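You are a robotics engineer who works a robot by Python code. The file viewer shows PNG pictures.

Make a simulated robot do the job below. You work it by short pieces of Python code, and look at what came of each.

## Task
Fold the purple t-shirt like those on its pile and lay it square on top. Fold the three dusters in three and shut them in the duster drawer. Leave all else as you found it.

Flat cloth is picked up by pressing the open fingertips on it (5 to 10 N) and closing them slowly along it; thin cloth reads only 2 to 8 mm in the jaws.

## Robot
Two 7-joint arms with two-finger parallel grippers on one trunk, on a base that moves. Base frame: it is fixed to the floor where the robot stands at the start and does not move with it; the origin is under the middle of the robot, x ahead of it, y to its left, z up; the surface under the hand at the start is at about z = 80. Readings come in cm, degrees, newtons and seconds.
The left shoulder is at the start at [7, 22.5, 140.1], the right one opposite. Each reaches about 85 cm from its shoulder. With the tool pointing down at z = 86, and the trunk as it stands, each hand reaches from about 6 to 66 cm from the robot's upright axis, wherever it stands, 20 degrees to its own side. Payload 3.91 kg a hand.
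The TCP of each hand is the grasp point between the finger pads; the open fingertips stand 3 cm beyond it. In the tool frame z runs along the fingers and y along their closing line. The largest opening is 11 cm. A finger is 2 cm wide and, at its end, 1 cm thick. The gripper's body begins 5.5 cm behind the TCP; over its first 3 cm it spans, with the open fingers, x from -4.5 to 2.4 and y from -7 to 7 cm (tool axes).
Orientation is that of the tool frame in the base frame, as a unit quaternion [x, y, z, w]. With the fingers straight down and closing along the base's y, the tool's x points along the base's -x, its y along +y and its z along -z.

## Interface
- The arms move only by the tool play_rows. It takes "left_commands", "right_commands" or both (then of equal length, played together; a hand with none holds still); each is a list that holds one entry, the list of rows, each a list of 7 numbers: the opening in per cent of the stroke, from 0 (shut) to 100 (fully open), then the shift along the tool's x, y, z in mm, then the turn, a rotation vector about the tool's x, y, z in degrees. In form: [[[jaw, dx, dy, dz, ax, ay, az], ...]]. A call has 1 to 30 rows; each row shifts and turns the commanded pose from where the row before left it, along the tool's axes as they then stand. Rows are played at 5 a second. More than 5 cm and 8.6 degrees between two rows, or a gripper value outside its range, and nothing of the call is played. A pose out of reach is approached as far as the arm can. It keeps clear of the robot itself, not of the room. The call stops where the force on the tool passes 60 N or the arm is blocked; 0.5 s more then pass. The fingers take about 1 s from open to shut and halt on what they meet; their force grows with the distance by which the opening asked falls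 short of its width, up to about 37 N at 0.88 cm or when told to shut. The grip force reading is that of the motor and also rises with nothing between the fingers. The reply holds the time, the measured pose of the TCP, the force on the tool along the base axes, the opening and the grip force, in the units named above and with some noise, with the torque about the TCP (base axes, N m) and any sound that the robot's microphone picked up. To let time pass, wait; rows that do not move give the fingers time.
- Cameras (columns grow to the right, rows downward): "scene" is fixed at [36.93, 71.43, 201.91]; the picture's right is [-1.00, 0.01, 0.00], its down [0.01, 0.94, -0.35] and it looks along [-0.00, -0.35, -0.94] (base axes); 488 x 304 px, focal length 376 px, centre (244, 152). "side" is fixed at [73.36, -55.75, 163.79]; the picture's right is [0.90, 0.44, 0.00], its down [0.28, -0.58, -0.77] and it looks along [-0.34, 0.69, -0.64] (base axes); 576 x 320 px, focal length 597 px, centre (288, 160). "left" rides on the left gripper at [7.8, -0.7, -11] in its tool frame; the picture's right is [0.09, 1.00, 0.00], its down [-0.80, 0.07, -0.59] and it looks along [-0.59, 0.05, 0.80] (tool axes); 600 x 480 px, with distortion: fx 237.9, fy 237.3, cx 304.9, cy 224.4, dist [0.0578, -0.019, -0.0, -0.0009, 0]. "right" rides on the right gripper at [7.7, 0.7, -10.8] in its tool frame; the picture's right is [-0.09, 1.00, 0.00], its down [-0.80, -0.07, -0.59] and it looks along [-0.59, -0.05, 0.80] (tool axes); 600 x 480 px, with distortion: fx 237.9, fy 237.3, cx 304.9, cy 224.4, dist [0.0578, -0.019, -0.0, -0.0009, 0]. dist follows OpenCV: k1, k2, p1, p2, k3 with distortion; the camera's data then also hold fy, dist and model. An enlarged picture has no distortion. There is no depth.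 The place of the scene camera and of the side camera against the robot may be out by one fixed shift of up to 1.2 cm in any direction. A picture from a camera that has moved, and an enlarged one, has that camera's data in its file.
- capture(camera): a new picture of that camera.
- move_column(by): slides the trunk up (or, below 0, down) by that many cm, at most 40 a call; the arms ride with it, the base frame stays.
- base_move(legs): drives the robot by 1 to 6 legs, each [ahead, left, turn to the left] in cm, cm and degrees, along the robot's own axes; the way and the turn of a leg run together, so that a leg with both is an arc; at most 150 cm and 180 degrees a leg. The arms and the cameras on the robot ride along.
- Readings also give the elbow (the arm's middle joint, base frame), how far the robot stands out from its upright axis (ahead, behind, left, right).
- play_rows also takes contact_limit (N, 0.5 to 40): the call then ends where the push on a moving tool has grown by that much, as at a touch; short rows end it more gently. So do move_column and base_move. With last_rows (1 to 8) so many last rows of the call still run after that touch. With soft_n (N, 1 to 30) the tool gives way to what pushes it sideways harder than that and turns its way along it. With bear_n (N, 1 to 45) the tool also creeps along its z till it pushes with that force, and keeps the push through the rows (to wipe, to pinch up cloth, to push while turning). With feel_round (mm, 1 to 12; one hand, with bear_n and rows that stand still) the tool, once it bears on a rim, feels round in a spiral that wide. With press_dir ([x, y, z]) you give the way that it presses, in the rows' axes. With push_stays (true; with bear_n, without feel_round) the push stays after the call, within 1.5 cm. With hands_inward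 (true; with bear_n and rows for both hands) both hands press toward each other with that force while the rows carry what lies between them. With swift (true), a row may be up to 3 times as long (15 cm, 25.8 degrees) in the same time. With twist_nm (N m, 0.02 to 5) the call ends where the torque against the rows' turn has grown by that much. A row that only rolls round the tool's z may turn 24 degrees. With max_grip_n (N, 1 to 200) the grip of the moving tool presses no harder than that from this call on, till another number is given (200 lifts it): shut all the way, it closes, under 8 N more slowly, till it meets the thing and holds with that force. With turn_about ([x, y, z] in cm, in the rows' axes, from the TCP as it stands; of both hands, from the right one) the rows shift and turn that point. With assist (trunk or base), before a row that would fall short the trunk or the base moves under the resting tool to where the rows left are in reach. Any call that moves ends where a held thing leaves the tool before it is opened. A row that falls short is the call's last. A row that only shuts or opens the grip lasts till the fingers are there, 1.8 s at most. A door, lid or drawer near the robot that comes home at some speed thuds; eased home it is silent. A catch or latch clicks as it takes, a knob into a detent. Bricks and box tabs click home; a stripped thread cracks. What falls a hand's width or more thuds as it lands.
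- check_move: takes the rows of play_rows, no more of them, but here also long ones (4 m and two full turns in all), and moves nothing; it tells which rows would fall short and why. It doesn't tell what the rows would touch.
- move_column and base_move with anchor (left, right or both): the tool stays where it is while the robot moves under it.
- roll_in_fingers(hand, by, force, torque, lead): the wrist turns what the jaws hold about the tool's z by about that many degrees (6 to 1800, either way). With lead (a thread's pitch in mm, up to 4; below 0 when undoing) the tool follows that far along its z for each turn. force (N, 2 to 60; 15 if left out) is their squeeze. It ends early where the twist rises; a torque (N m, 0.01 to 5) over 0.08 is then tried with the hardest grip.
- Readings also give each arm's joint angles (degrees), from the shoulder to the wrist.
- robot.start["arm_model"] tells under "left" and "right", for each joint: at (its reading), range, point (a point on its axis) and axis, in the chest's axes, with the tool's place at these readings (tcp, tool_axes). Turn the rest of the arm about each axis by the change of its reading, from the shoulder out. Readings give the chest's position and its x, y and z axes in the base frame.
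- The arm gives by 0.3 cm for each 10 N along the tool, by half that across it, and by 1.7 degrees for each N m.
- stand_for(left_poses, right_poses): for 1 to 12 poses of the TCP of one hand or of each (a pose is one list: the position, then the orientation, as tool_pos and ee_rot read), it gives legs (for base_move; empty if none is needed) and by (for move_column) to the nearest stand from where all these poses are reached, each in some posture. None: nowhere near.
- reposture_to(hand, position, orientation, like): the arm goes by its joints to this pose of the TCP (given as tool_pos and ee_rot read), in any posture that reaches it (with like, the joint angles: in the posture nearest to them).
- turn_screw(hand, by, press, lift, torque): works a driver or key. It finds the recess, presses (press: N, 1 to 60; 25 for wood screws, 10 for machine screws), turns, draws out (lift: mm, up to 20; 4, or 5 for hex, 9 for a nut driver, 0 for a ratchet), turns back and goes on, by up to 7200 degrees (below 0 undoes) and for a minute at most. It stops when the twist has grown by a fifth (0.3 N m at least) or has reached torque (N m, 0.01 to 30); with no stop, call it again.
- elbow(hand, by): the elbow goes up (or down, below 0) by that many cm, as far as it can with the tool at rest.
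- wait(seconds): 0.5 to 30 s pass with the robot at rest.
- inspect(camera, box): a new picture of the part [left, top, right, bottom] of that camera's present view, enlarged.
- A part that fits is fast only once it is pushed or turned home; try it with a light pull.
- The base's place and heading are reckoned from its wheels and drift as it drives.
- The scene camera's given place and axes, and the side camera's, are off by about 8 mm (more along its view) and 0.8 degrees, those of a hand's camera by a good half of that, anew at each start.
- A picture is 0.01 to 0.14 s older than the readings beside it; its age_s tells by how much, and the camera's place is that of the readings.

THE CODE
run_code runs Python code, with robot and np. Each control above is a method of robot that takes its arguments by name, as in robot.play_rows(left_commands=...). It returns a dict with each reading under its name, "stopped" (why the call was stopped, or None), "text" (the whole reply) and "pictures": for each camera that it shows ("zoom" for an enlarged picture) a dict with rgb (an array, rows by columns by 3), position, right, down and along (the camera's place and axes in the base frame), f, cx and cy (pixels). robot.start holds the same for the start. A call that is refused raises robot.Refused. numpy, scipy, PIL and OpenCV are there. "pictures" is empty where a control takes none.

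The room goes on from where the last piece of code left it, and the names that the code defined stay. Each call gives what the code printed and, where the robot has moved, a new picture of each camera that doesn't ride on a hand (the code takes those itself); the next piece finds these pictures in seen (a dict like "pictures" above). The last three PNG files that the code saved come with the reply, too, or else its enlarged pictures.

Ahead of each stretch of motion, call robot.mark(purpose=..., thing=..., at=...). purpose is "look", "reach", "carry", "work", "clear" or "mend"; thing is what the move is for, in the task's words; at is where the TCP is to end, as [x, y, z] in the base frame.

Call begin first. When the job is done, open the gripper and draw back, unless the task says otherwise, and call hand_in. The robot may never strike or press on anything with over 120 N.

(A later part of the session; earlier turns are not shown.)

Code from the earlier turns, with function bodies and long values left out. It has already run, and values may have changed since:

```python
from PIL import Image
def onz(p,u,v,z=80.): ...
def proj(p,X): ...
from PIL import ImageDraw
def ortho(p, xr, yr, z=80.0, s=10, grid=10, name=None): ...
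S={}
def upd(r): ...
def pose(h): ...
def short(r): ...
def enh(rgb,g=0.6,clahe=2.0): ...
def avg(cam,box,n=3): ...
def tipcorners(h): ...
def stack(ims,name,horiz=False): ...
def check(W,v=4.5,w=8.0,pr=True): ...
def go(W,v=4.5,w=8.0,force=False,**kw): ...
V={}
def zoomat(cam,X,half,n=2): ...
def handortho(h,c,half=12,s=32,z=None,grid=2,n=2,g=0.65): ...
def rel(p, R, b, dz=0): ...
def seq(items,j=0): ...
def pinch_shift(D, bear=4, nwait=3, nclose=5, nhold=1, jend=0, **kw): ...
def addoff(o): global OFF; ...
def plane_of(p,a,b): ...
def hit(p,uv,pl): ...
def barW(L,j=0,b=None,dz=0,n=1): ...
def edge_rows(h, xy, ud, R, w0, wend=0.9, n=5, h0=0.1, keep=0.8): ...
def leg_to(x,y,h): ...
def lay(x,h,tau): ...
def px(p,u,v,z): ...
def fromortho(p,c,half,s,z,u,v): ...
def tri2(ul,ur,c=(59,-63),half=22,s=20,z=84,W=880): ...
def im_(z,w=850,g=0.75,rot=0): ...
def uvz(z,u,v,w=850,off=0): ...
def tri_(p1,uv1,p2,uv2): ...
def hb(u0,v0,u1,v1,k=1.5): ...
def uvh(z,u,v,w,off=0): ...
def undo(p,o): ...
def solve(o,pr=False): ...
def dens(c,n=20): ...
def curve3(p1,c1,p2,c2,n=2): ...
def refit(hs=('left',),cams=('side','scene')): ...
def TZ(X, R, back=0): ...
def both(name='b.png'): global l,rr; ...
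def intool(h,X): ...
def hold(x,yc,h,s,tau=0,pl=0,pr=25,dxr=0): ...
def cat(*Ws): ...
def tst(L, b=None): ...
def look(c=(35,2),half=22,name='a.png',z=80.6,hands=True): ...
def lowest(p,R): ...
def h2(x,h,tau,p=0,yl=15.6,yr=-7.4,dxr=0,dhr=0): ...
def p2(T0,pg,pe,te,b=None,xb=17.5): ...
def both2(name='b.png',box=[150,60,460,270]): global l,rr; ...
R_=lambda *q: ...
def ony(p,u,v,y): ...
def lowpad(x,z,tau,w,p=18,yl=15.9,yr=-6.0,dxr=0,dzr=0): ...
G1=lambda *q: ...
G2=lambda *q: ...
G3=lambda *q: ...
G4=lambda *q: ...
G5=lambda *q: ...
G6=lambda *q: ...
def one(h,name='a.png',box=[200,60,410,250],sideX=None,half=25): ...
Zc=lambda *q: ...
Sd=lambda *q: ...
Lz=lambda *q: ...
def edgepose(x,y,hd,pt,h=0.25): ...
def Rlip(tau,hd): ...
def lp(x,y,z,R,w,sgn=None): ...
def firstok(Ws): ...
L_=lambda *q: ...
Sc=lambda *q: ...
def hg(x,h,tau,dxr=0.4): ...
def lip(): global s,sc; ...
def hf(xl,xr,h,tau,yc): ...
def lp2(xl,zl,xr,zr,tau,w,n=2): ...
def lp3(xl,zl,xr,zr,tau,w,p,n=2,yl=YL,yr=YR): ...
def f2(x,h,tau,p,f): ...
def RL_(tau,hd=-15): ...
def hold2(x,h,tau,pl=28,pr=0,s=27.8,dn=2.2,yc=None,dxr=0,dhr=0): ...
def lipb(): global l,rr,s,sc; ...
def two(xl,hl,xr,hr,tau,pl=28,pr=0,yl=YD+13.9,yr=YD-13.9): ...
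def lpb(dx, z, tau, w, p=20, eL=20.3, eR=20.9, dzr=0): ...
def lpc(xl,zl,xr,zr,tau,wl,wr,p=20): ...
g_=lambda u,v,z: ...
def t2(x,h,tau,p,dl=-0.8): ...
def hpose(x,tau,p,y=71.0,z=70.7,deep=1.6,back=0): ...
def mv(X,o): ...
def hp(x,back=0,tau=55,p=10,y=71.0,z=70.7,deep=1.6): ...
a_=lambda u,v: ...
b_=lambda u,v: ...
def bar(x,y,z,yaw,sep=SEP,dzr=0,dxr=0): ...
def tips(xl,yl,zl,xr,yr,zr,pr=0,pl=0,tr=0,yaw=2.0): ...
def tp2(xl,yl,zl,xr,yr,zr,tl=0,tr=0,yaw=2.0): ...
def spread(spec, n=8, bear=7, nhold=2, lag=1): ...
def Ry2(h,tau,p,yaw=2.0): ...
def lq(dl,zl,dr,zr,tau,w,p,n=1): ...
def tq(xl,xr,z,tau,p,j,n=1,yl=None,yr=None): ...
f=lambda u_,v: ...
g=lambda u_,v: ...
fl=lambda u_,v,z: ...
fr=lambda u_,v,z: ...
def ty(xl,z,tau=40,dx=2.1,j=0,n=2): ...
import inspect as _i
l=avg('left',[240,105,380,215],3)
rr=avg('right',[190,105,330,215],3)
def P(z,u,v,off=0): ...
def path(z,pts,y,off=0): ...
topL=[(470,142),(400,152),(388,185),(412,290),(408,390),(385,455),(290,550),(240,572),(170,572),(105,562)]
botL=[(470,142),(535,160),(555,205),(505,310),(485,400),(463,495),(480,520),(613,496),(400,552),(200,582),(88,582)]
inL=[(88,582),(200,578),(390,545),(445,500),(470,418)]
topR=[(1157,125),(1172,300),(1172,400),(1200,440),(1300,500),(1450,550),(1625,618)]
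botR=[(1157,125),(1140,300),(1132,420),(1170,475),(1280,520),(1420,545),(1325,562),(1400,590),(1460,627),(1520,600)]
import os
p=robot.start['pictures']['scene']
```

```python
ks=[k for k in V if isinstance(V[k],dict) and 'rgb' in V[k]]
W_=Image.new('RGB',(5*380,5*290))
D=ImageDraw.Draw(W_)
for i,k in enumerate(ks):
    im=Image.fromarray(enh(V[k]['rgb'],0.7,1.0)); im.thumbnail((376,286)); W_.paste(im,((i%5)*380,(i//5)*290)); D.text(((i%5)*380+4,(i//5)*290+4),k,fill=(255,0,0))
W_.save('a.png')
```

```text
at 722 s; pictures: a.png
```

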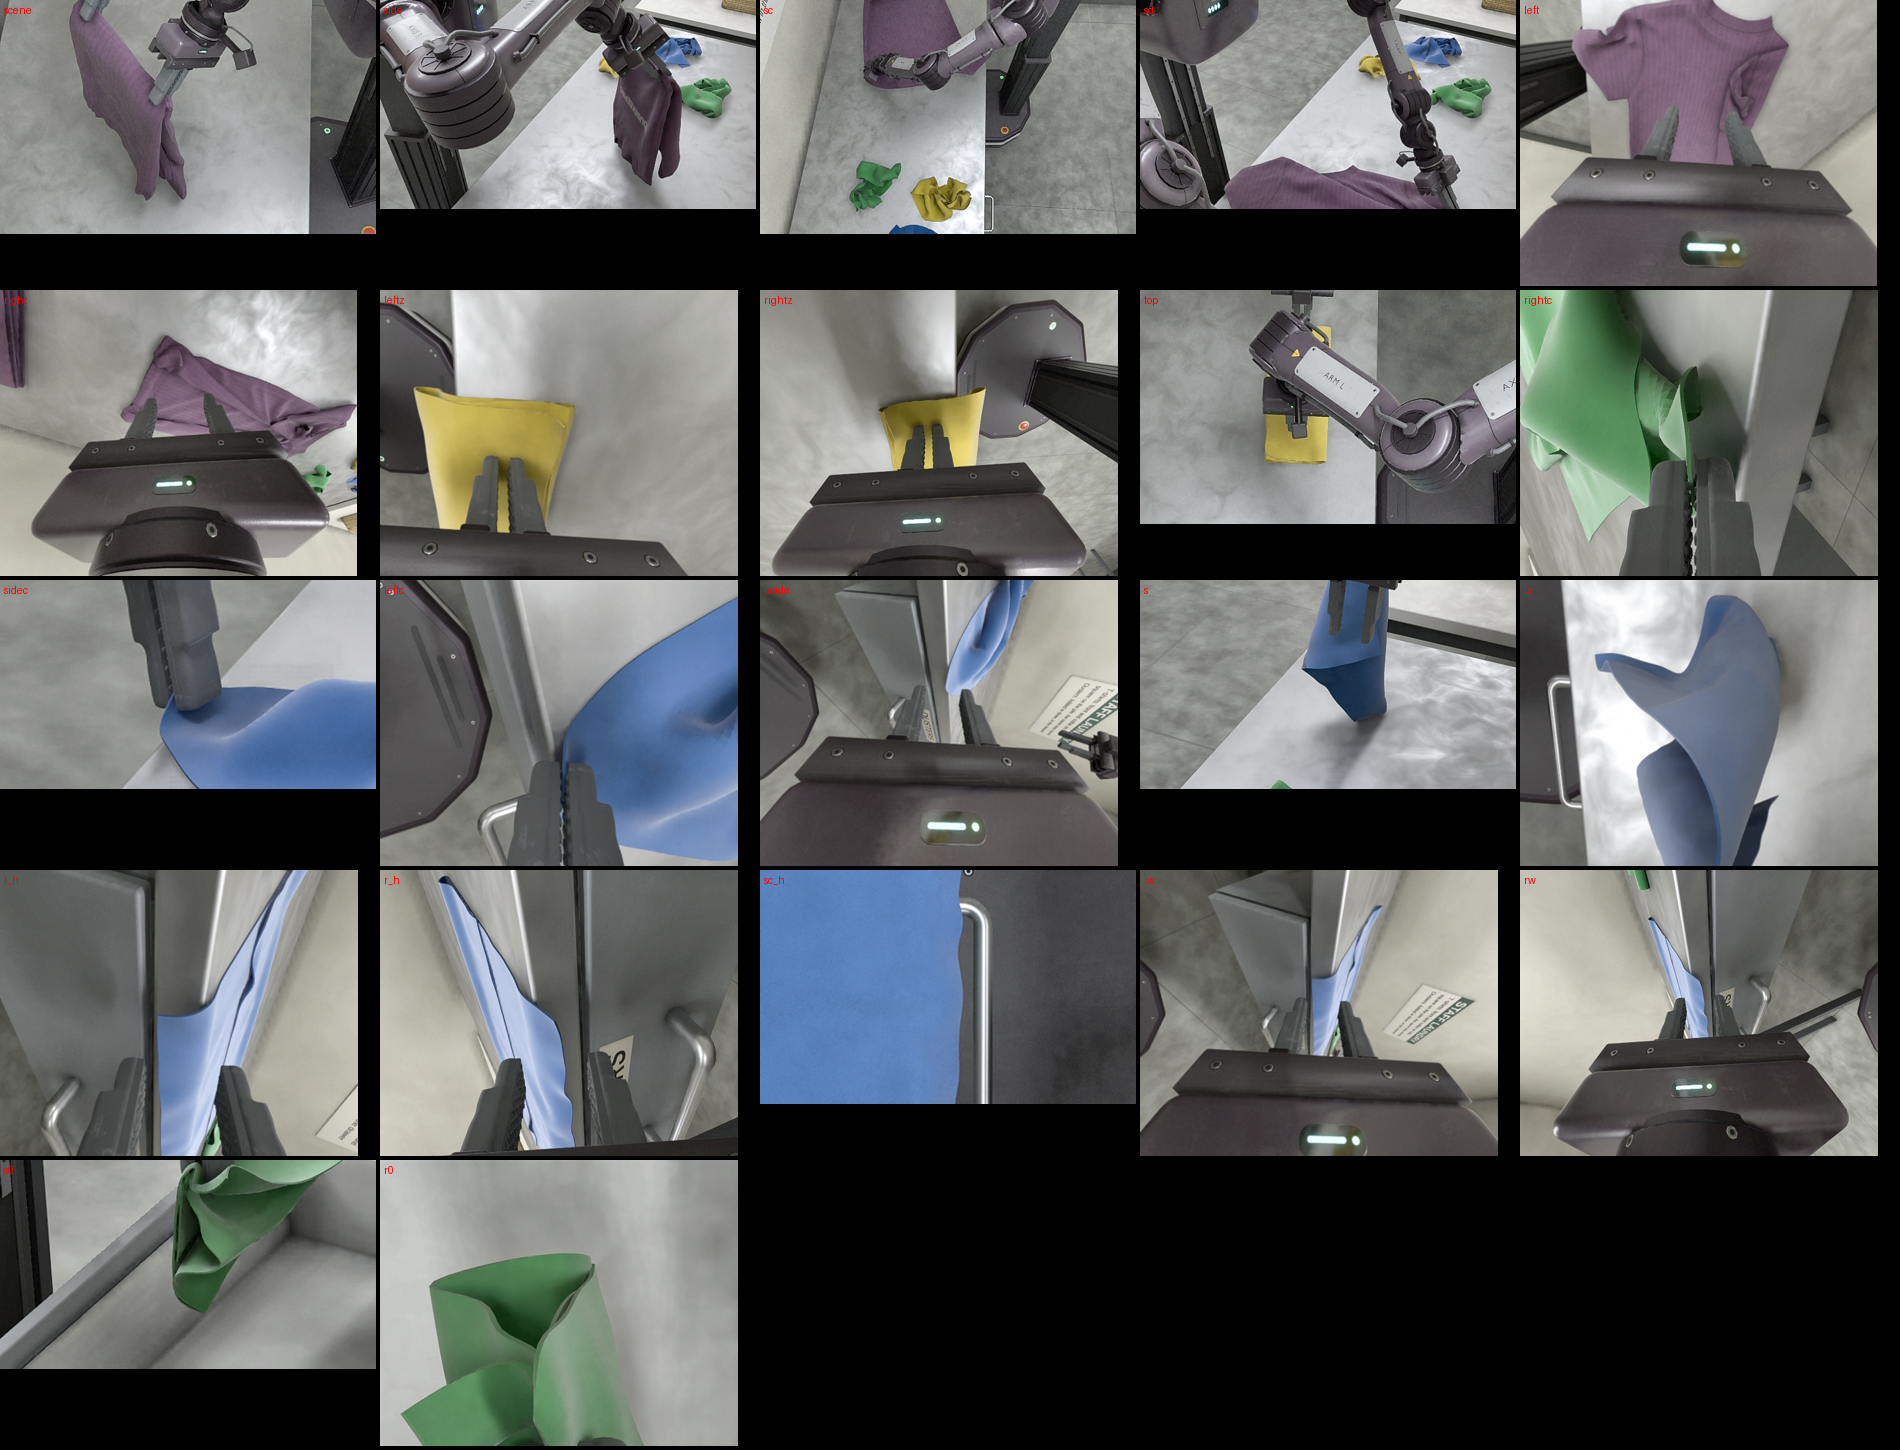

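```python
a=V['top']; i1=ortho(dict(a,rgb=enh(a['rgb'],0.65,1.5)),(20,55),(35,80),z=80.8,s=18,grid=5)[0]
q=V['leftz']; print(q['position'],V['rightz']['position'])
c=onz(q,q['rgb'].shape[1]*0.33,q['rgb'].shape[0]*0.5,80.8); print(c)
i2=ortho(dict(q,rgb=enh(q['rgb'],0.65,1.5)),(c[0]-10,c[0]+10),(c[1]-10,c[1]+10),z=80.8,s=30,grid=2)[0]
stack([i1,i2],'a.png',True)
```

```text
[24.5874503  22.48265796 93.95590434] [ 25.53858934 -14.26244543  94.22921064]
[24.98640377 17.71924156 80.8       ]
at 722 s; pictures: a.png
```

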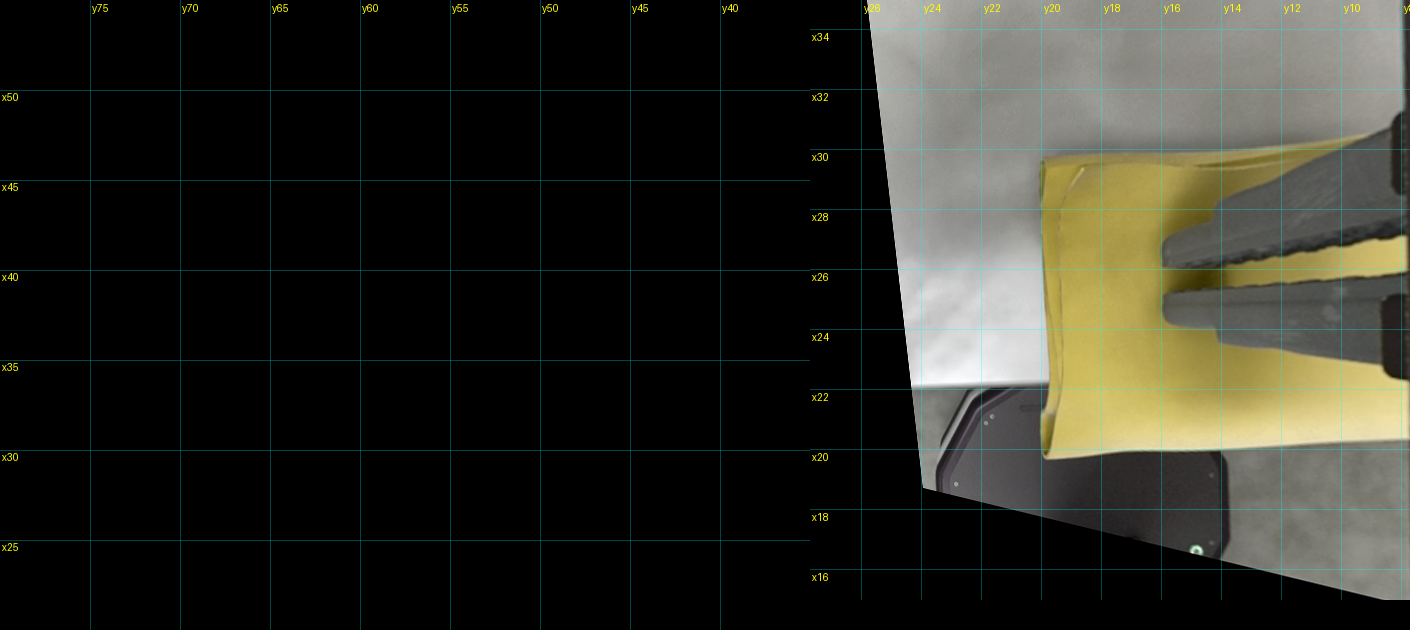

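```python
T=tipcorners('left'); s=950/600
for q in T:
    uv=proj(l,q); print(np.round(np.c_[(600-uv[:,0])*s,(479-uv[:,1])*s]).tolist(), q.round(2).tolist())
zs=zoomat('side',[11,82,70],26,3); V['sidec']=zs
im=im_(zs,1300,0.6); D=ImageDraw.Draw(im); k=1300/zs['rgb'].shape[1]
for q in T:
    uv=proj(zs,q)*k; D.line([tuple(x) for x in np.r_[uv,uv[:1]]],fill=(255,0,0))
im.save('a.png')
```

```text
[[450.0, 45.0], [428.0, 225.0], [322.0, 218.0], [351.0, 39.0]] [[10.25, 81.41, 71.01], [10.19, 83.41, 70.87], [10.96, 83.48, 71.51], [11.02, 81.48, 71.65]]
[[563.0, 53.0], [550.0, 234.0], [658.0, 242.0], [663.0, 59.0]] [[9.39, 81.34, 70.27], [9.32, 83.33, 70.14], [8.56, 83.26, 69.49], [8.62, 81.27, 69.63]]
at 722 s; pictures: a.png
```

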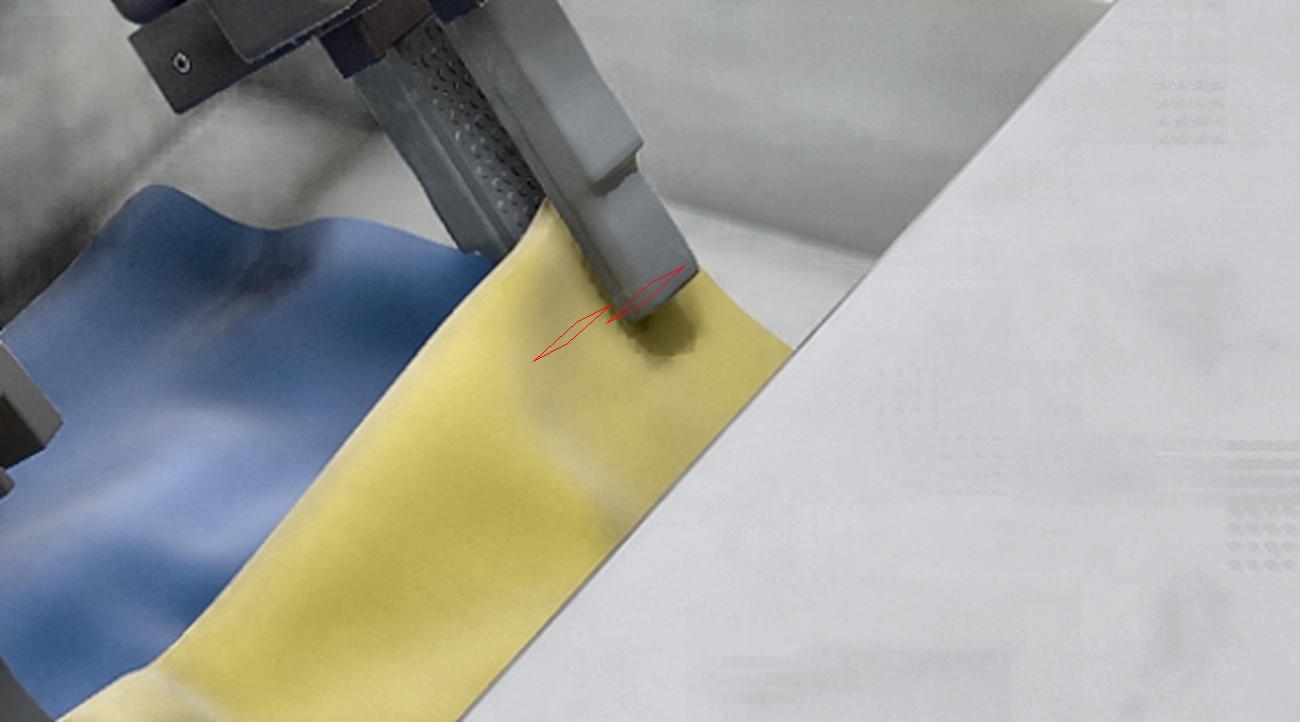

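```python
W=ty(9.6,70.4,dx=0.5,n=3)
robot.mark(purpose='carry',thing='yellow duster',at=W['right'][0][0].round(1).tolist())
r=go(W,v=1.0)
l=avg('left',[230,105,390,225],3); rr=avg('right',[180,105,350,225],3)
stack([im_(l,950,0.6,180),im_(rr,950,0.6,180)],'b.png',True)
```

```text
t=722.9 stopped=None
  l p=[7.69, 82.6, 72.69] z^=[0.65, -0.03, -0.76] F=[1.1, 0.7, 1.6] w=1.14 gf=18.5 J=[-20.1, 27.8, -65.8, 75.2, 44.1, -13.9, -44.2]
  r p=[8.23, 58.18, 72.71] z^=[0.63, 0.15, -0.76] F=[2.7, -0.2, 0.3] w=0.35 gf=18.1 J=[-19.4, 23.5, -67.2, 73.5, 43.2, -12.9, -49.9]
  TEXT: left joints allow a turn about the tool's z of: [180.0, -220.0] | right joints allow a turn about the tool's z of: [200.0, -170.0]
at 723 s; pictures: scene, side, b.png
```

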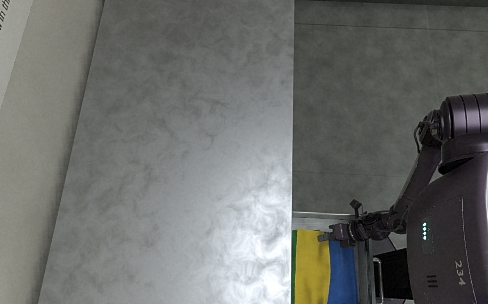

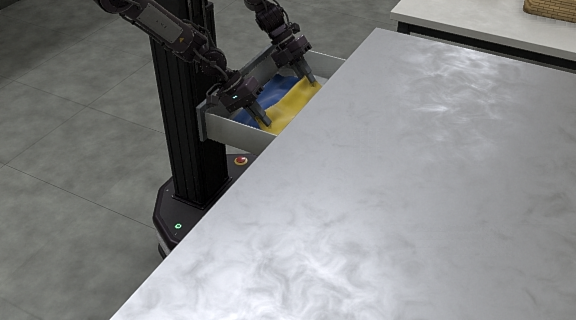

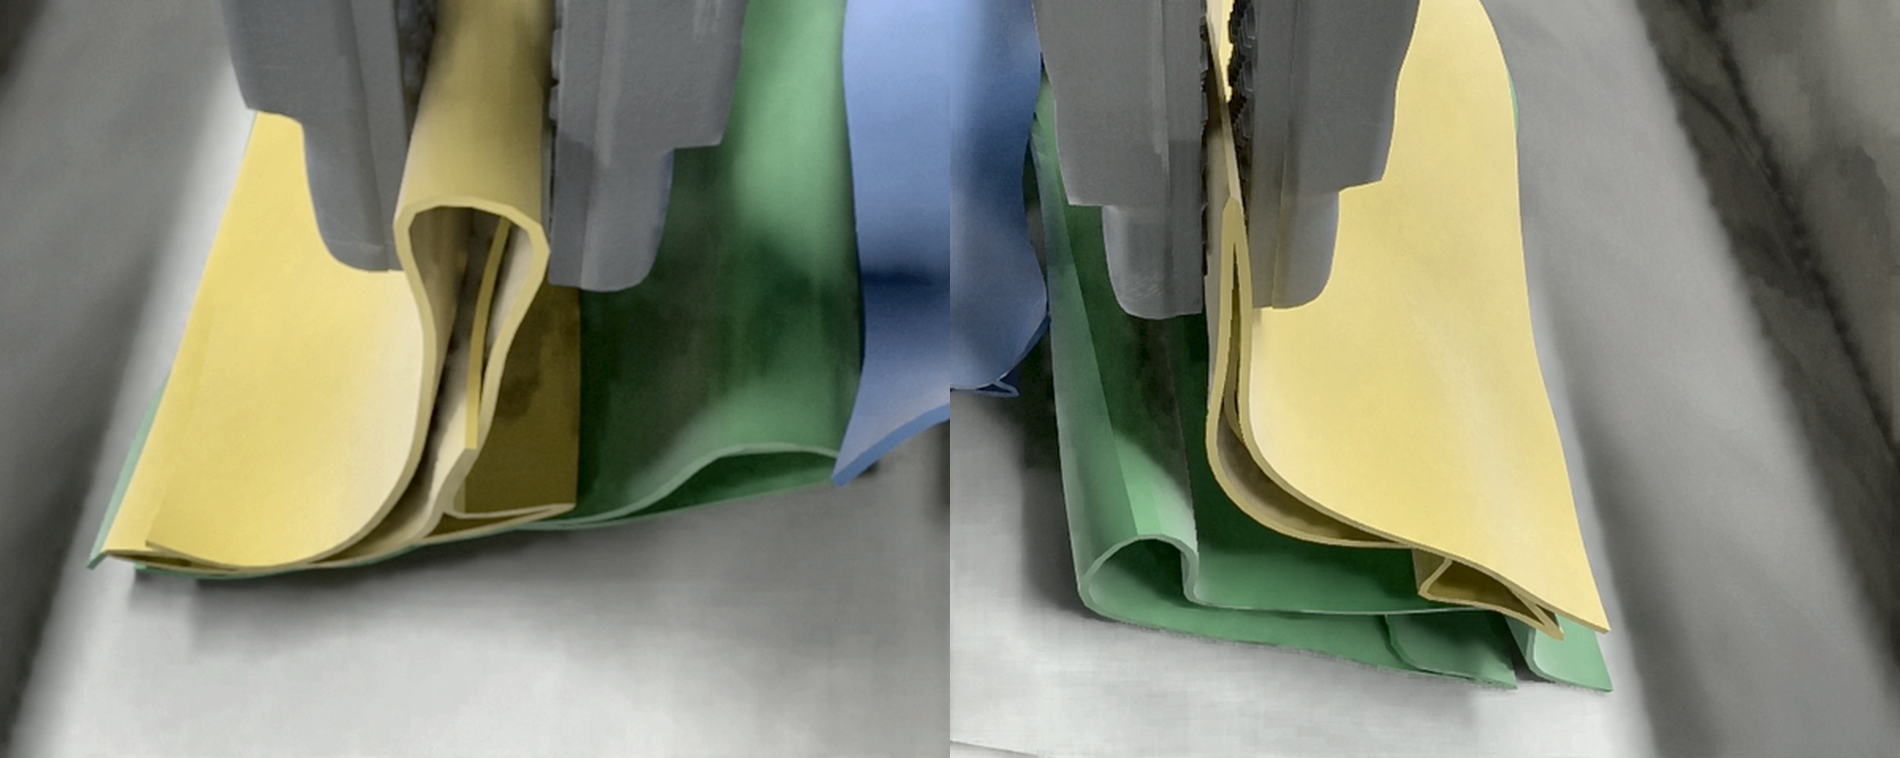

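```python
W={}
for h in('left','right'):
    p,R=pose(h); a=R.apply([0,0,1])
    W[h]=[(p,R,26,4),(p-a*4.2,R,26),(p-a*6.5+[0,0,2.0],R,26),(p-a*7.0+[0,0,5.0],R,26)]
print({h:[w[0].round(1).tolist() for w in W[h]] for h in W})
robot.mark(purpose='clear',thing='yellow duster',at=W['left'][-1][0].round(1).tolist())
r=go(W,v=1.3)
both2('b.png',[130,40,480,280])
z1=zoomat('scene',[10,71,68],50,2); z2=zoomat('side',[10,71,68],50,2)
stack([im_(z1,850,0.6),im_(z2,850,0.6)],'a.png',True)
```

```text
{'left': [[7.7, 82.6, 72.7], [5.0, 82.7, 75.9], [3.5, 82.8, 79.6], [3.2, 82.8, 83.0]], 'right': [[8.2, 58.2, 72.7], [5.6, 57.6, 75.9], [4.1, 57.2, 79.7], [3.8, 57.1, 83.0]]}
t=727.5 stopped=None
  l p=[3.18, 82.77, 83.0] z^=[0.65, -0.03, -0.76] F=[0.5, 1.1, -0.2] w=2.86 gf=0.0 J=[-29.5, 40.4, -70.0, 101.5, 56.8, -19.6, -54.9]
  r p=[3.74, 57.19, 83.09] z^=[0.63, 0.15, -0.76] F=[-0.8, -2.0, -0.6] w=2.86 gf=0.1 J=[-28.7, 36.0, -71.7, 100.2, 55.5, -18.8, -61.2]
  TEXT: left joints allow a turn about the tool's z of: [130.0, -270.0] | right joints allow a turn about the tool's z of: [270.0, -120.0]
at 728 s; pictures: scene, side, b.png, a.png
```

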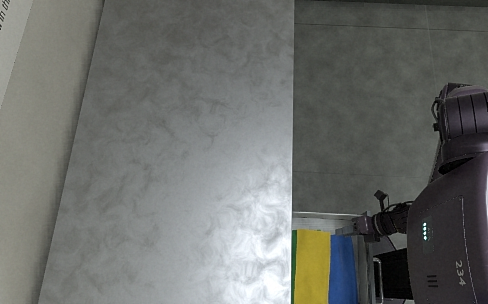

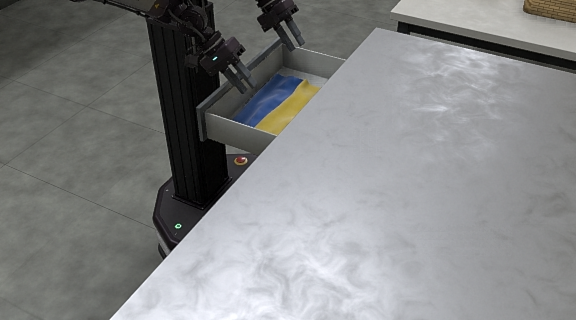

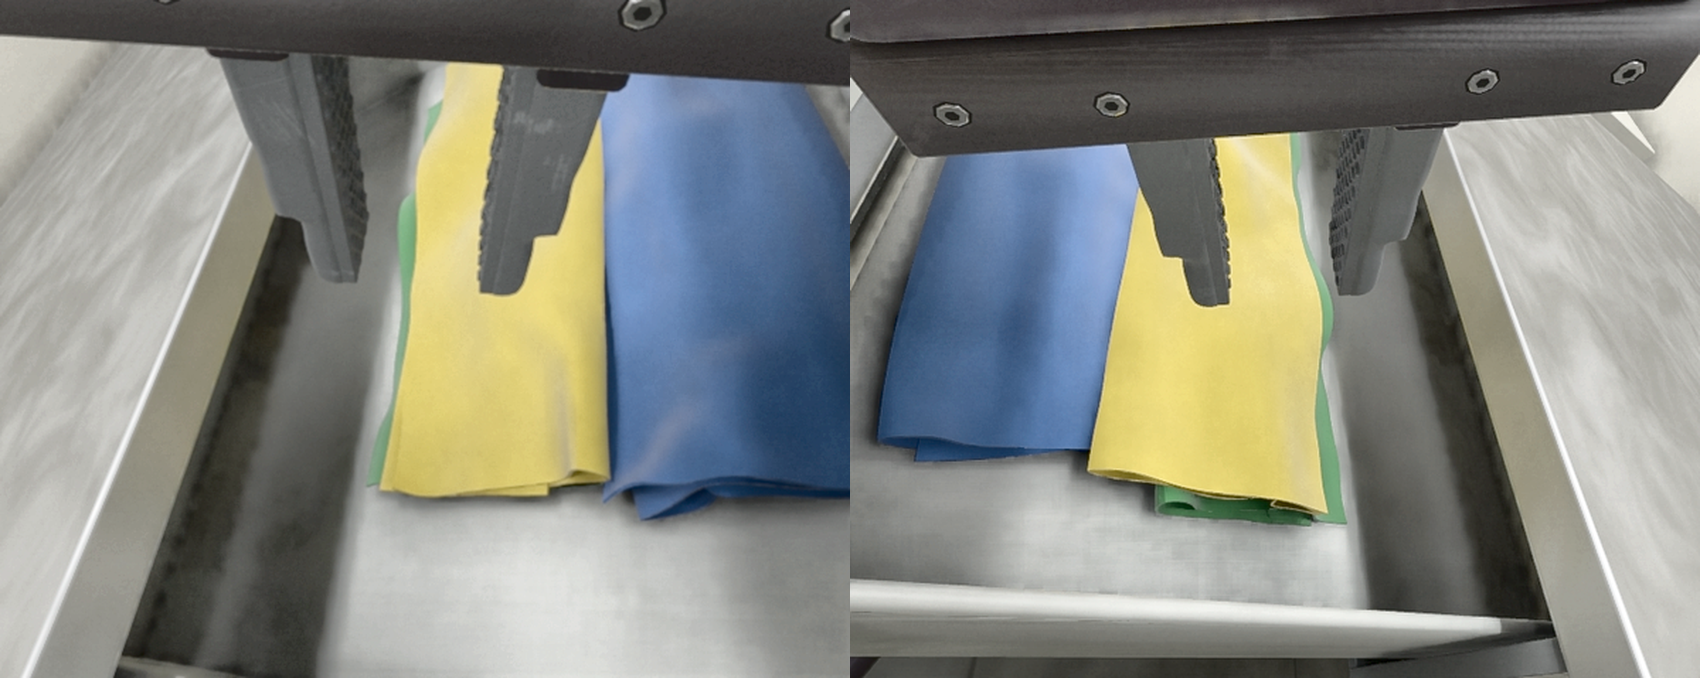

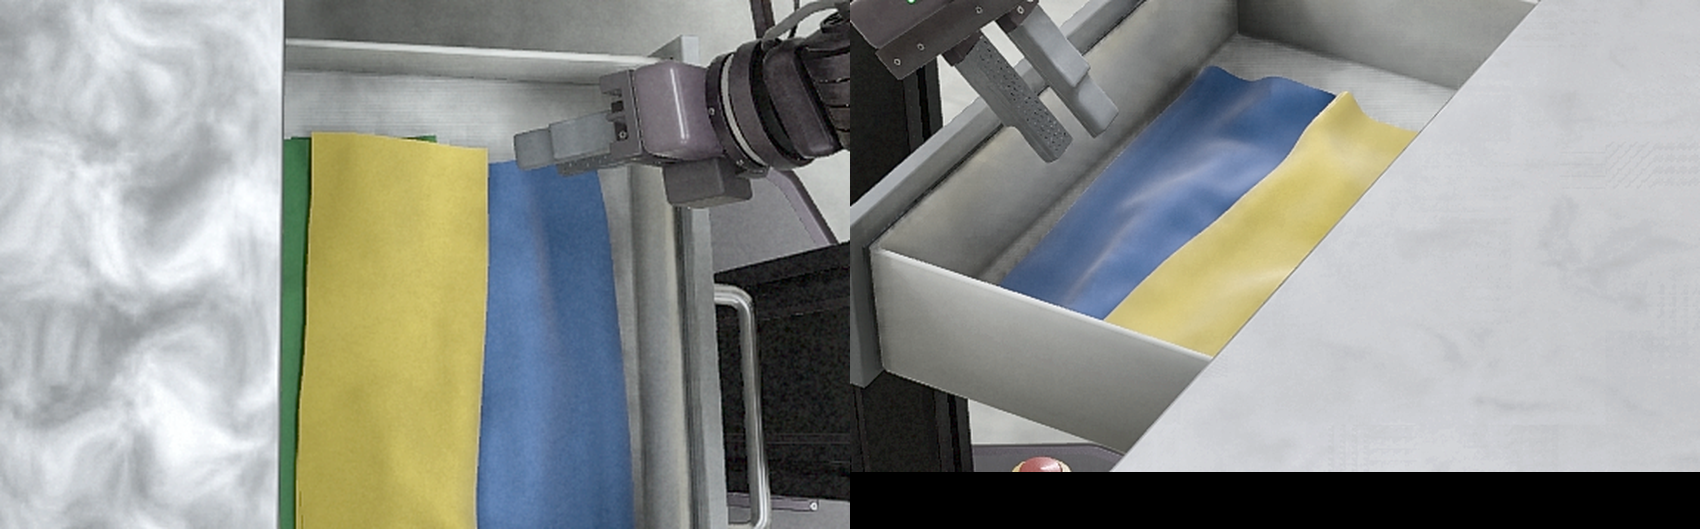

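```python
l=avg('left',[140,45,350,135],3); rr=avg('right',[250,45,480,135],3)
stack([im_(l,1500,0.6,180),im_(rr,1500,0.6,180)],'b.png',False)
i1=handortho('left',(9,76),half=17,s=24,z=68.2,grid=2); i2=handortho('right',(9,65),half=17,s=24,z=68.2,grid=2)
stack([i1,i2],'a.png',True)
```

```text
at 728 s; pictures: a.png
```

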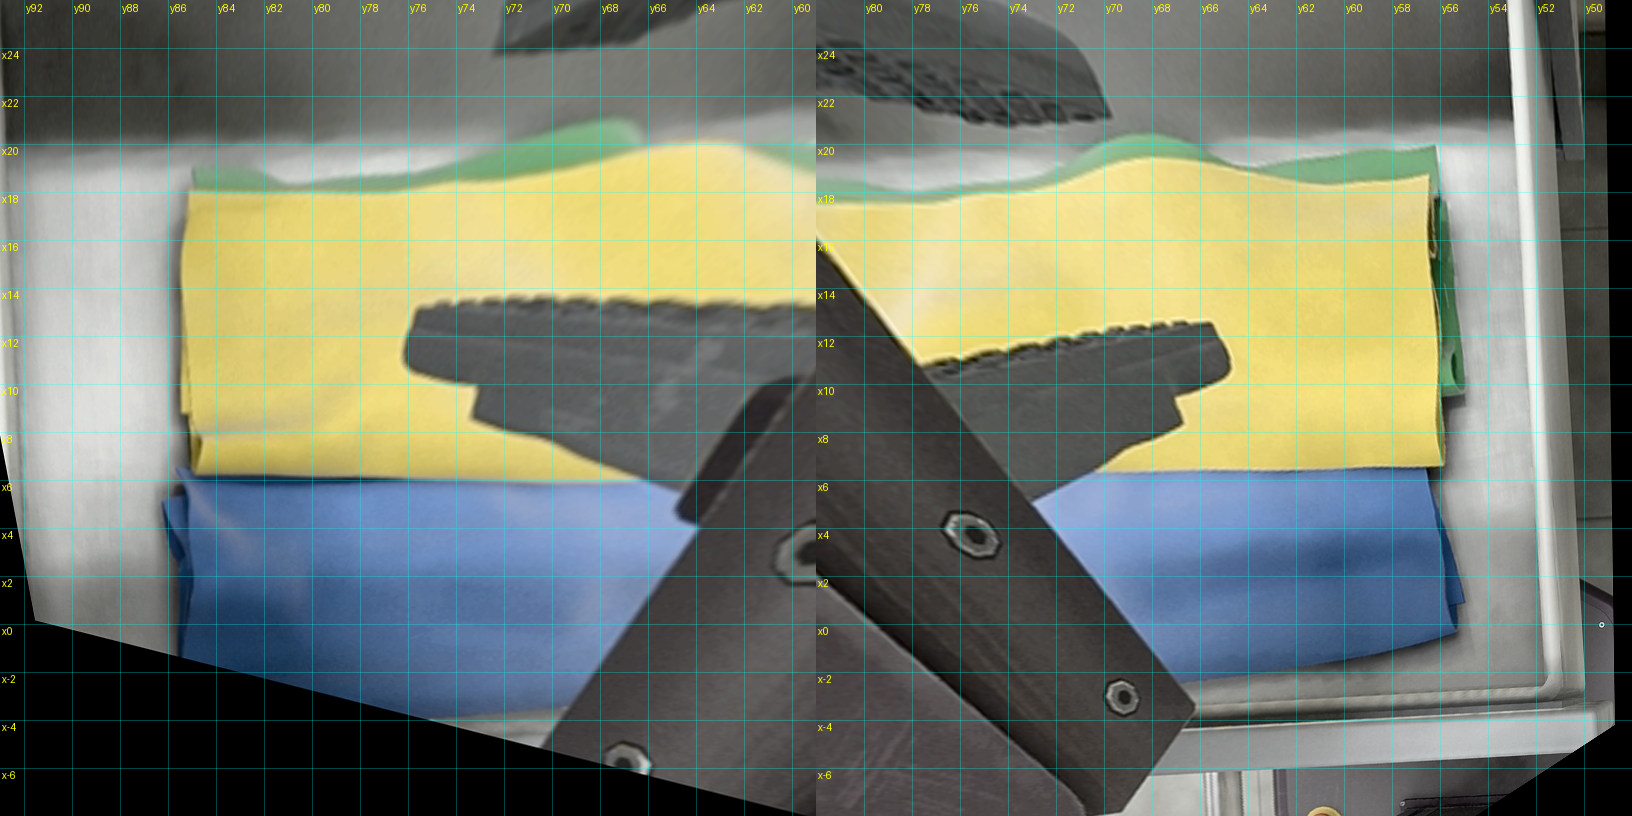

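View b.png

```text
The path b.png is not an absolute path, it should start with `/`. Maybe you meant /b.png?
```

```python
a,b=im_(l,1100,0.6,180),im_(rr,1100,0.6,180)
C=Image.new('RGB',(1100,a.height+b.height)); C.paste(a,(0,0)); C.paste(b,(0,a.height)); C.save('c.png')
```

```text
at 728 s; pictures: c.png
```

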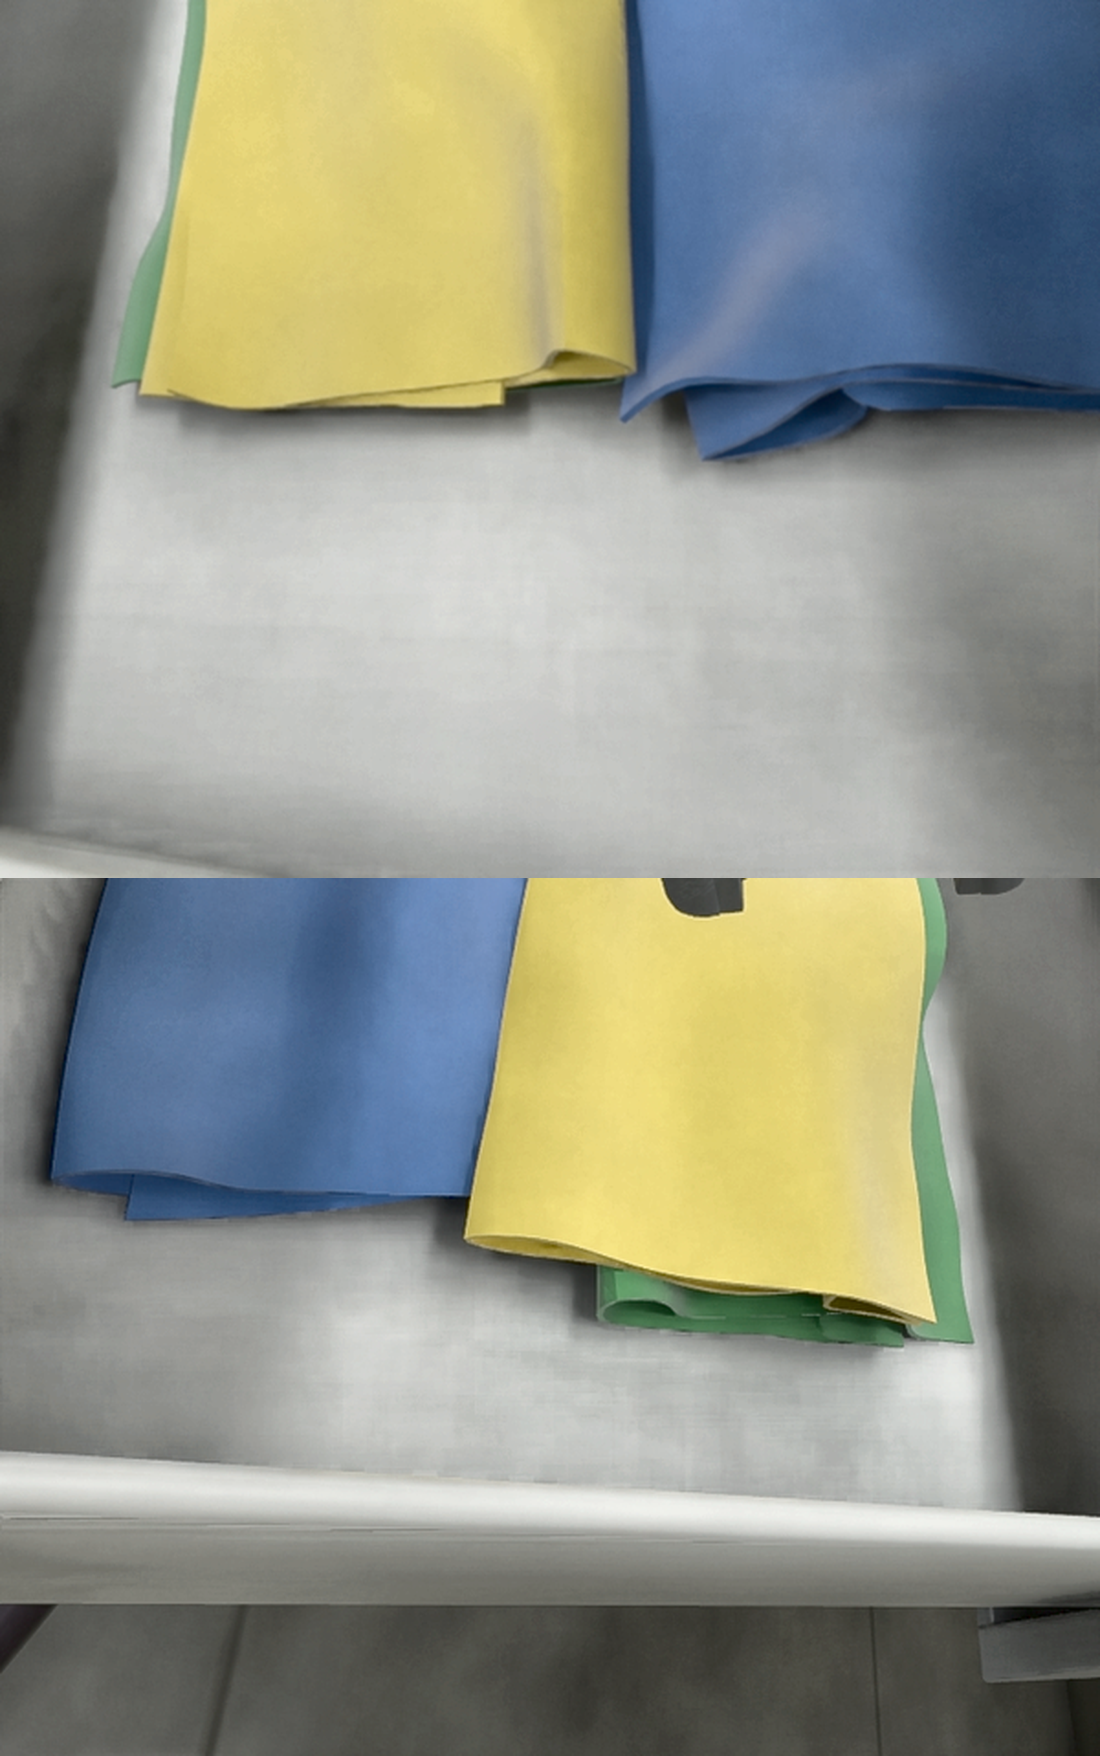

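```python
u=np.array([np.cos(np.radians(2.9)),np.sin(np.radians(2.9)),0])
def pushW(tau,p,y=85.0,z=71.5):
    R=Ry2('left',tau,p,2.9); X0=np.array([-6.8-(y-85)*0.05,y,z])
    R0=pose('left')[1]
    Wl=[(TZ(X0-u*1.0+[0,0,10],R),R,4),(TZ(X0-u*3.6+[0,0,7],R),R,0),(TZ(X0-u*3.4+[0,0,1.5],R),R,0),(TZ(X0-u*1.8,R),R,0)]
    return R,X0,Wl
for tau,p in[(45,5),(45,15),(40,5),(50,5)]:
    R,X0,Wl=pushW(tau,p); print(tau,p)
    check({'left':Wl+[(TZ(X0+u*25.5,R),R,0)]},v=3.5)
print(S['left_elbow'] if 'left_elbow' in S else [k for k in S])
```

```text
45 5
CHECK: every row is in reach
45 15
CHECK: every row is in reach
40 5
CHECK: every row is in reach
50 5
CHECK: every row is in reach
[-17.5, 107.5, 118.8]
at 728 s; pictures: scene, side
```

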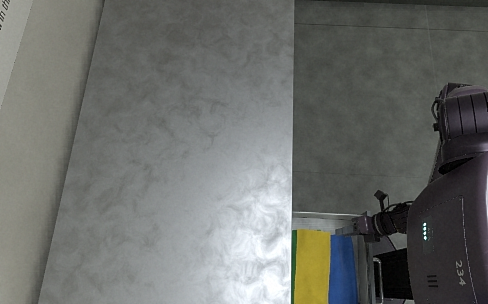

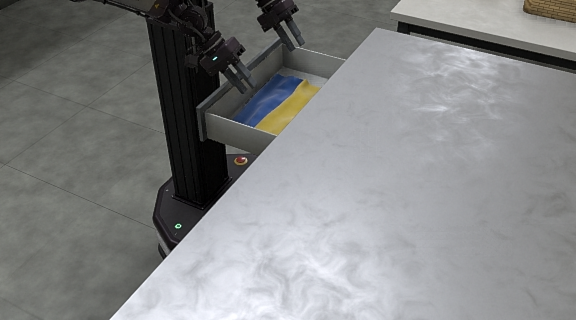

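```python
Rp,X0,Wl=pushW(46,5)
pr,Rr0=pose('right')
Wr=[(pr+[-1.5,-2.5,4],Rr0,45),(pr+[-2.5,-5,7.5],Rr0,70),(pr+[-3.2,-7,10],Rr0,90),(pr+[-3.5,-8,11],Rr0,100)]
robot.mark(purpose='reach',thing='duster drawer',at=Wl[-1][0].round(1).tolist())
r=go({'left':Wl,'right':Wr},v=2.6)
print(S['left_elbow'])
l=avg('left',[120,20,500,300],2); zs=zoomat('side',[-4,78,72],55,2)
stack([im_(l,850,0.6,180),im_(zs,850,0.6)],'a.png',True)
```

```text
t=731.0 stopped=None
  l p=[-10.78, 85.05, 73.63] z^=[0.72, -0.05, -0.69] F=[-0.7, 1.6, -0.1] w=0.0 gf=28.7 J=[-35.0, 22.7, -71.6, 56.7, 64.3, 8.4, -36.1]
  r p=[0.28, 49.22, 94.09] z^=[0.63, 0.15, -0.76] F=[-1.4, 0.2, -0.7] w=11.0 gf=0.1 J=[-40.5, 59.1, -74.1, 125.3, 66.2, -14.7, -64.4]
  TEXT: left joints allow a turn about the tool's z of: [150.0, -280.0] | right joints allow a turn about the tool's z of: [240.0, -110.0]
[-21.7, 99.1, 116.5]
at 731 s; pictures: scene, side, a.png
```

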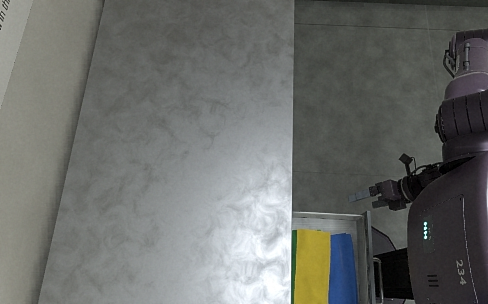

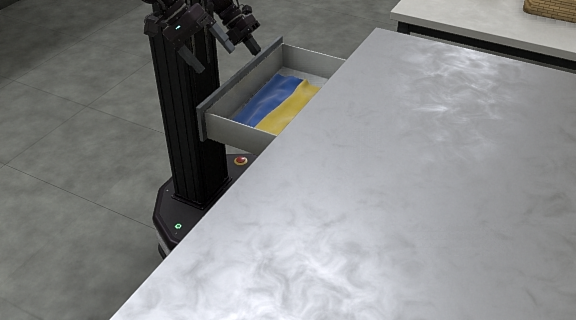

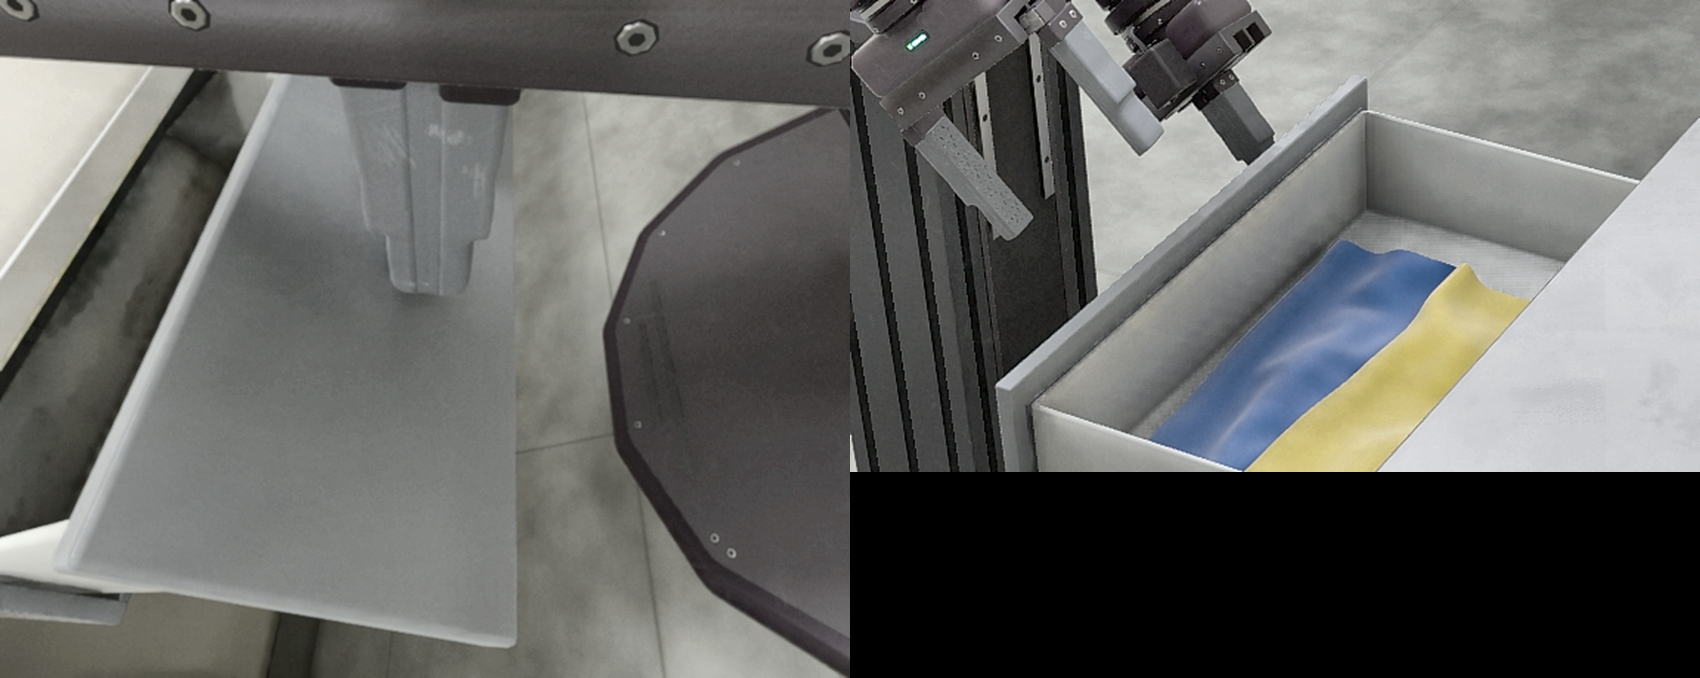

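```python
d=pose('left')[1].inv().apply(u)*10
st=[0.4,0.4,0.4,0.5,0.8,1.1,1.4]+[1.6]*9+[1.4,1.1,0.9,0.7,0.5]; print(sum(st))
robot.mark(purpose='work',thing='duster drawer',at=(pose('left')[0]+u*27.1).round(1).tolist())
r=upd(robot.play_rows(left_commands=[[[0.0]+[float(x) for x in d*s]+[0,0,0] for s in st]])); print(short(r))
print([x for x in r['text'].split('\n') if 'sound' in x.lower()])
if r['stopped'] is None and np.linalg.norm(r['left_force'])<15:
    d=pose('left')[1].inv().apply(u)*10
    r=upd(robot.play_rows(left_commands=[[[0.0]+[float(x) for x in d*0.25]+[0,0,0]]*18],contact_limit=9)); print(short(r)); print(r['text'][:400]); print([x for x in r['text'].split('\n') if 'sound' in x.lower()])
l=avg('left',[120,20,500,300],2); zs=zoomat('scene',[18,66,76],40,2)
stack([im_(l,850,0.6,180),im_(zs,850,0.6)],'a.png',True)
```

```text
24.0
t=735.6 stopped=None
  l p=[13.08, 86.26, 73.61] z^=[0.71, -0.05, -0.7] F=[-3.5, 0.8, -0.3] w=0.0 gf=28.5 J=[-15.1, 32.4, -65.8, 75.0, 42.0, -10.8, -41.1]
  r p=[0.29, 49.21, 94.07] z^=[0.63, 0.15, -0.76] F=[0.2, -0.2, 0.0] w=11.0 gf=0.1 J=[-40.6, 59.1, -74.1, 125.2, 66.2, -14.6, -64.3]
[]
t=739.2 stopped=stopped in row 15 (left hand): the force on the tool changed by as much as was asked; the commanded pose now lies on the row's line, as far along as the tool got
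  l p=[15.99, 86.4, 73.6] z^=[0.71, -0.05, -0.7] F=[-4.6, 1.1, -0.2] w=0.0 gf=28.8 J=[-12.5, 32.0, -64.4, 74.4, 38.9, -12.1, -40.8]
  r p=[0.27, 49.21, 94.07] z^=[0.63, 0.15, -0.76] F=[-1.3, -1.3, 0.0] w=11.0 gf=0.1 J=[-40.6, 59.1, -74.1, 125.2, 66.2, -14.6, -64.3]
time_s: 739.2
left_tool_pos: [15.99, 86.4, 73.6]
left_ee_rot: [0.645, 0.658, 0.253, 0.295]
left_force: [-4.6, 1.1, -0.2]
left_ft_torque: [-0.11, -0.03, -0.38]
left_grip_width: 0.0
left_gripper_force: 28.8
left_joint angles: [-12.5, 32.0, -64.4, 74.4, 38.9, -12.1, -40.8]
left_elbow: [-11.0, 104.1, 114.2]
right_tool_pos: [0.27, 49.21, 94.07]
right_ee_rot: [0.703, -0.622, 0.199, -0.282]
right_force: 
[]
at 739 s; pictures: scene, side, a.png
```

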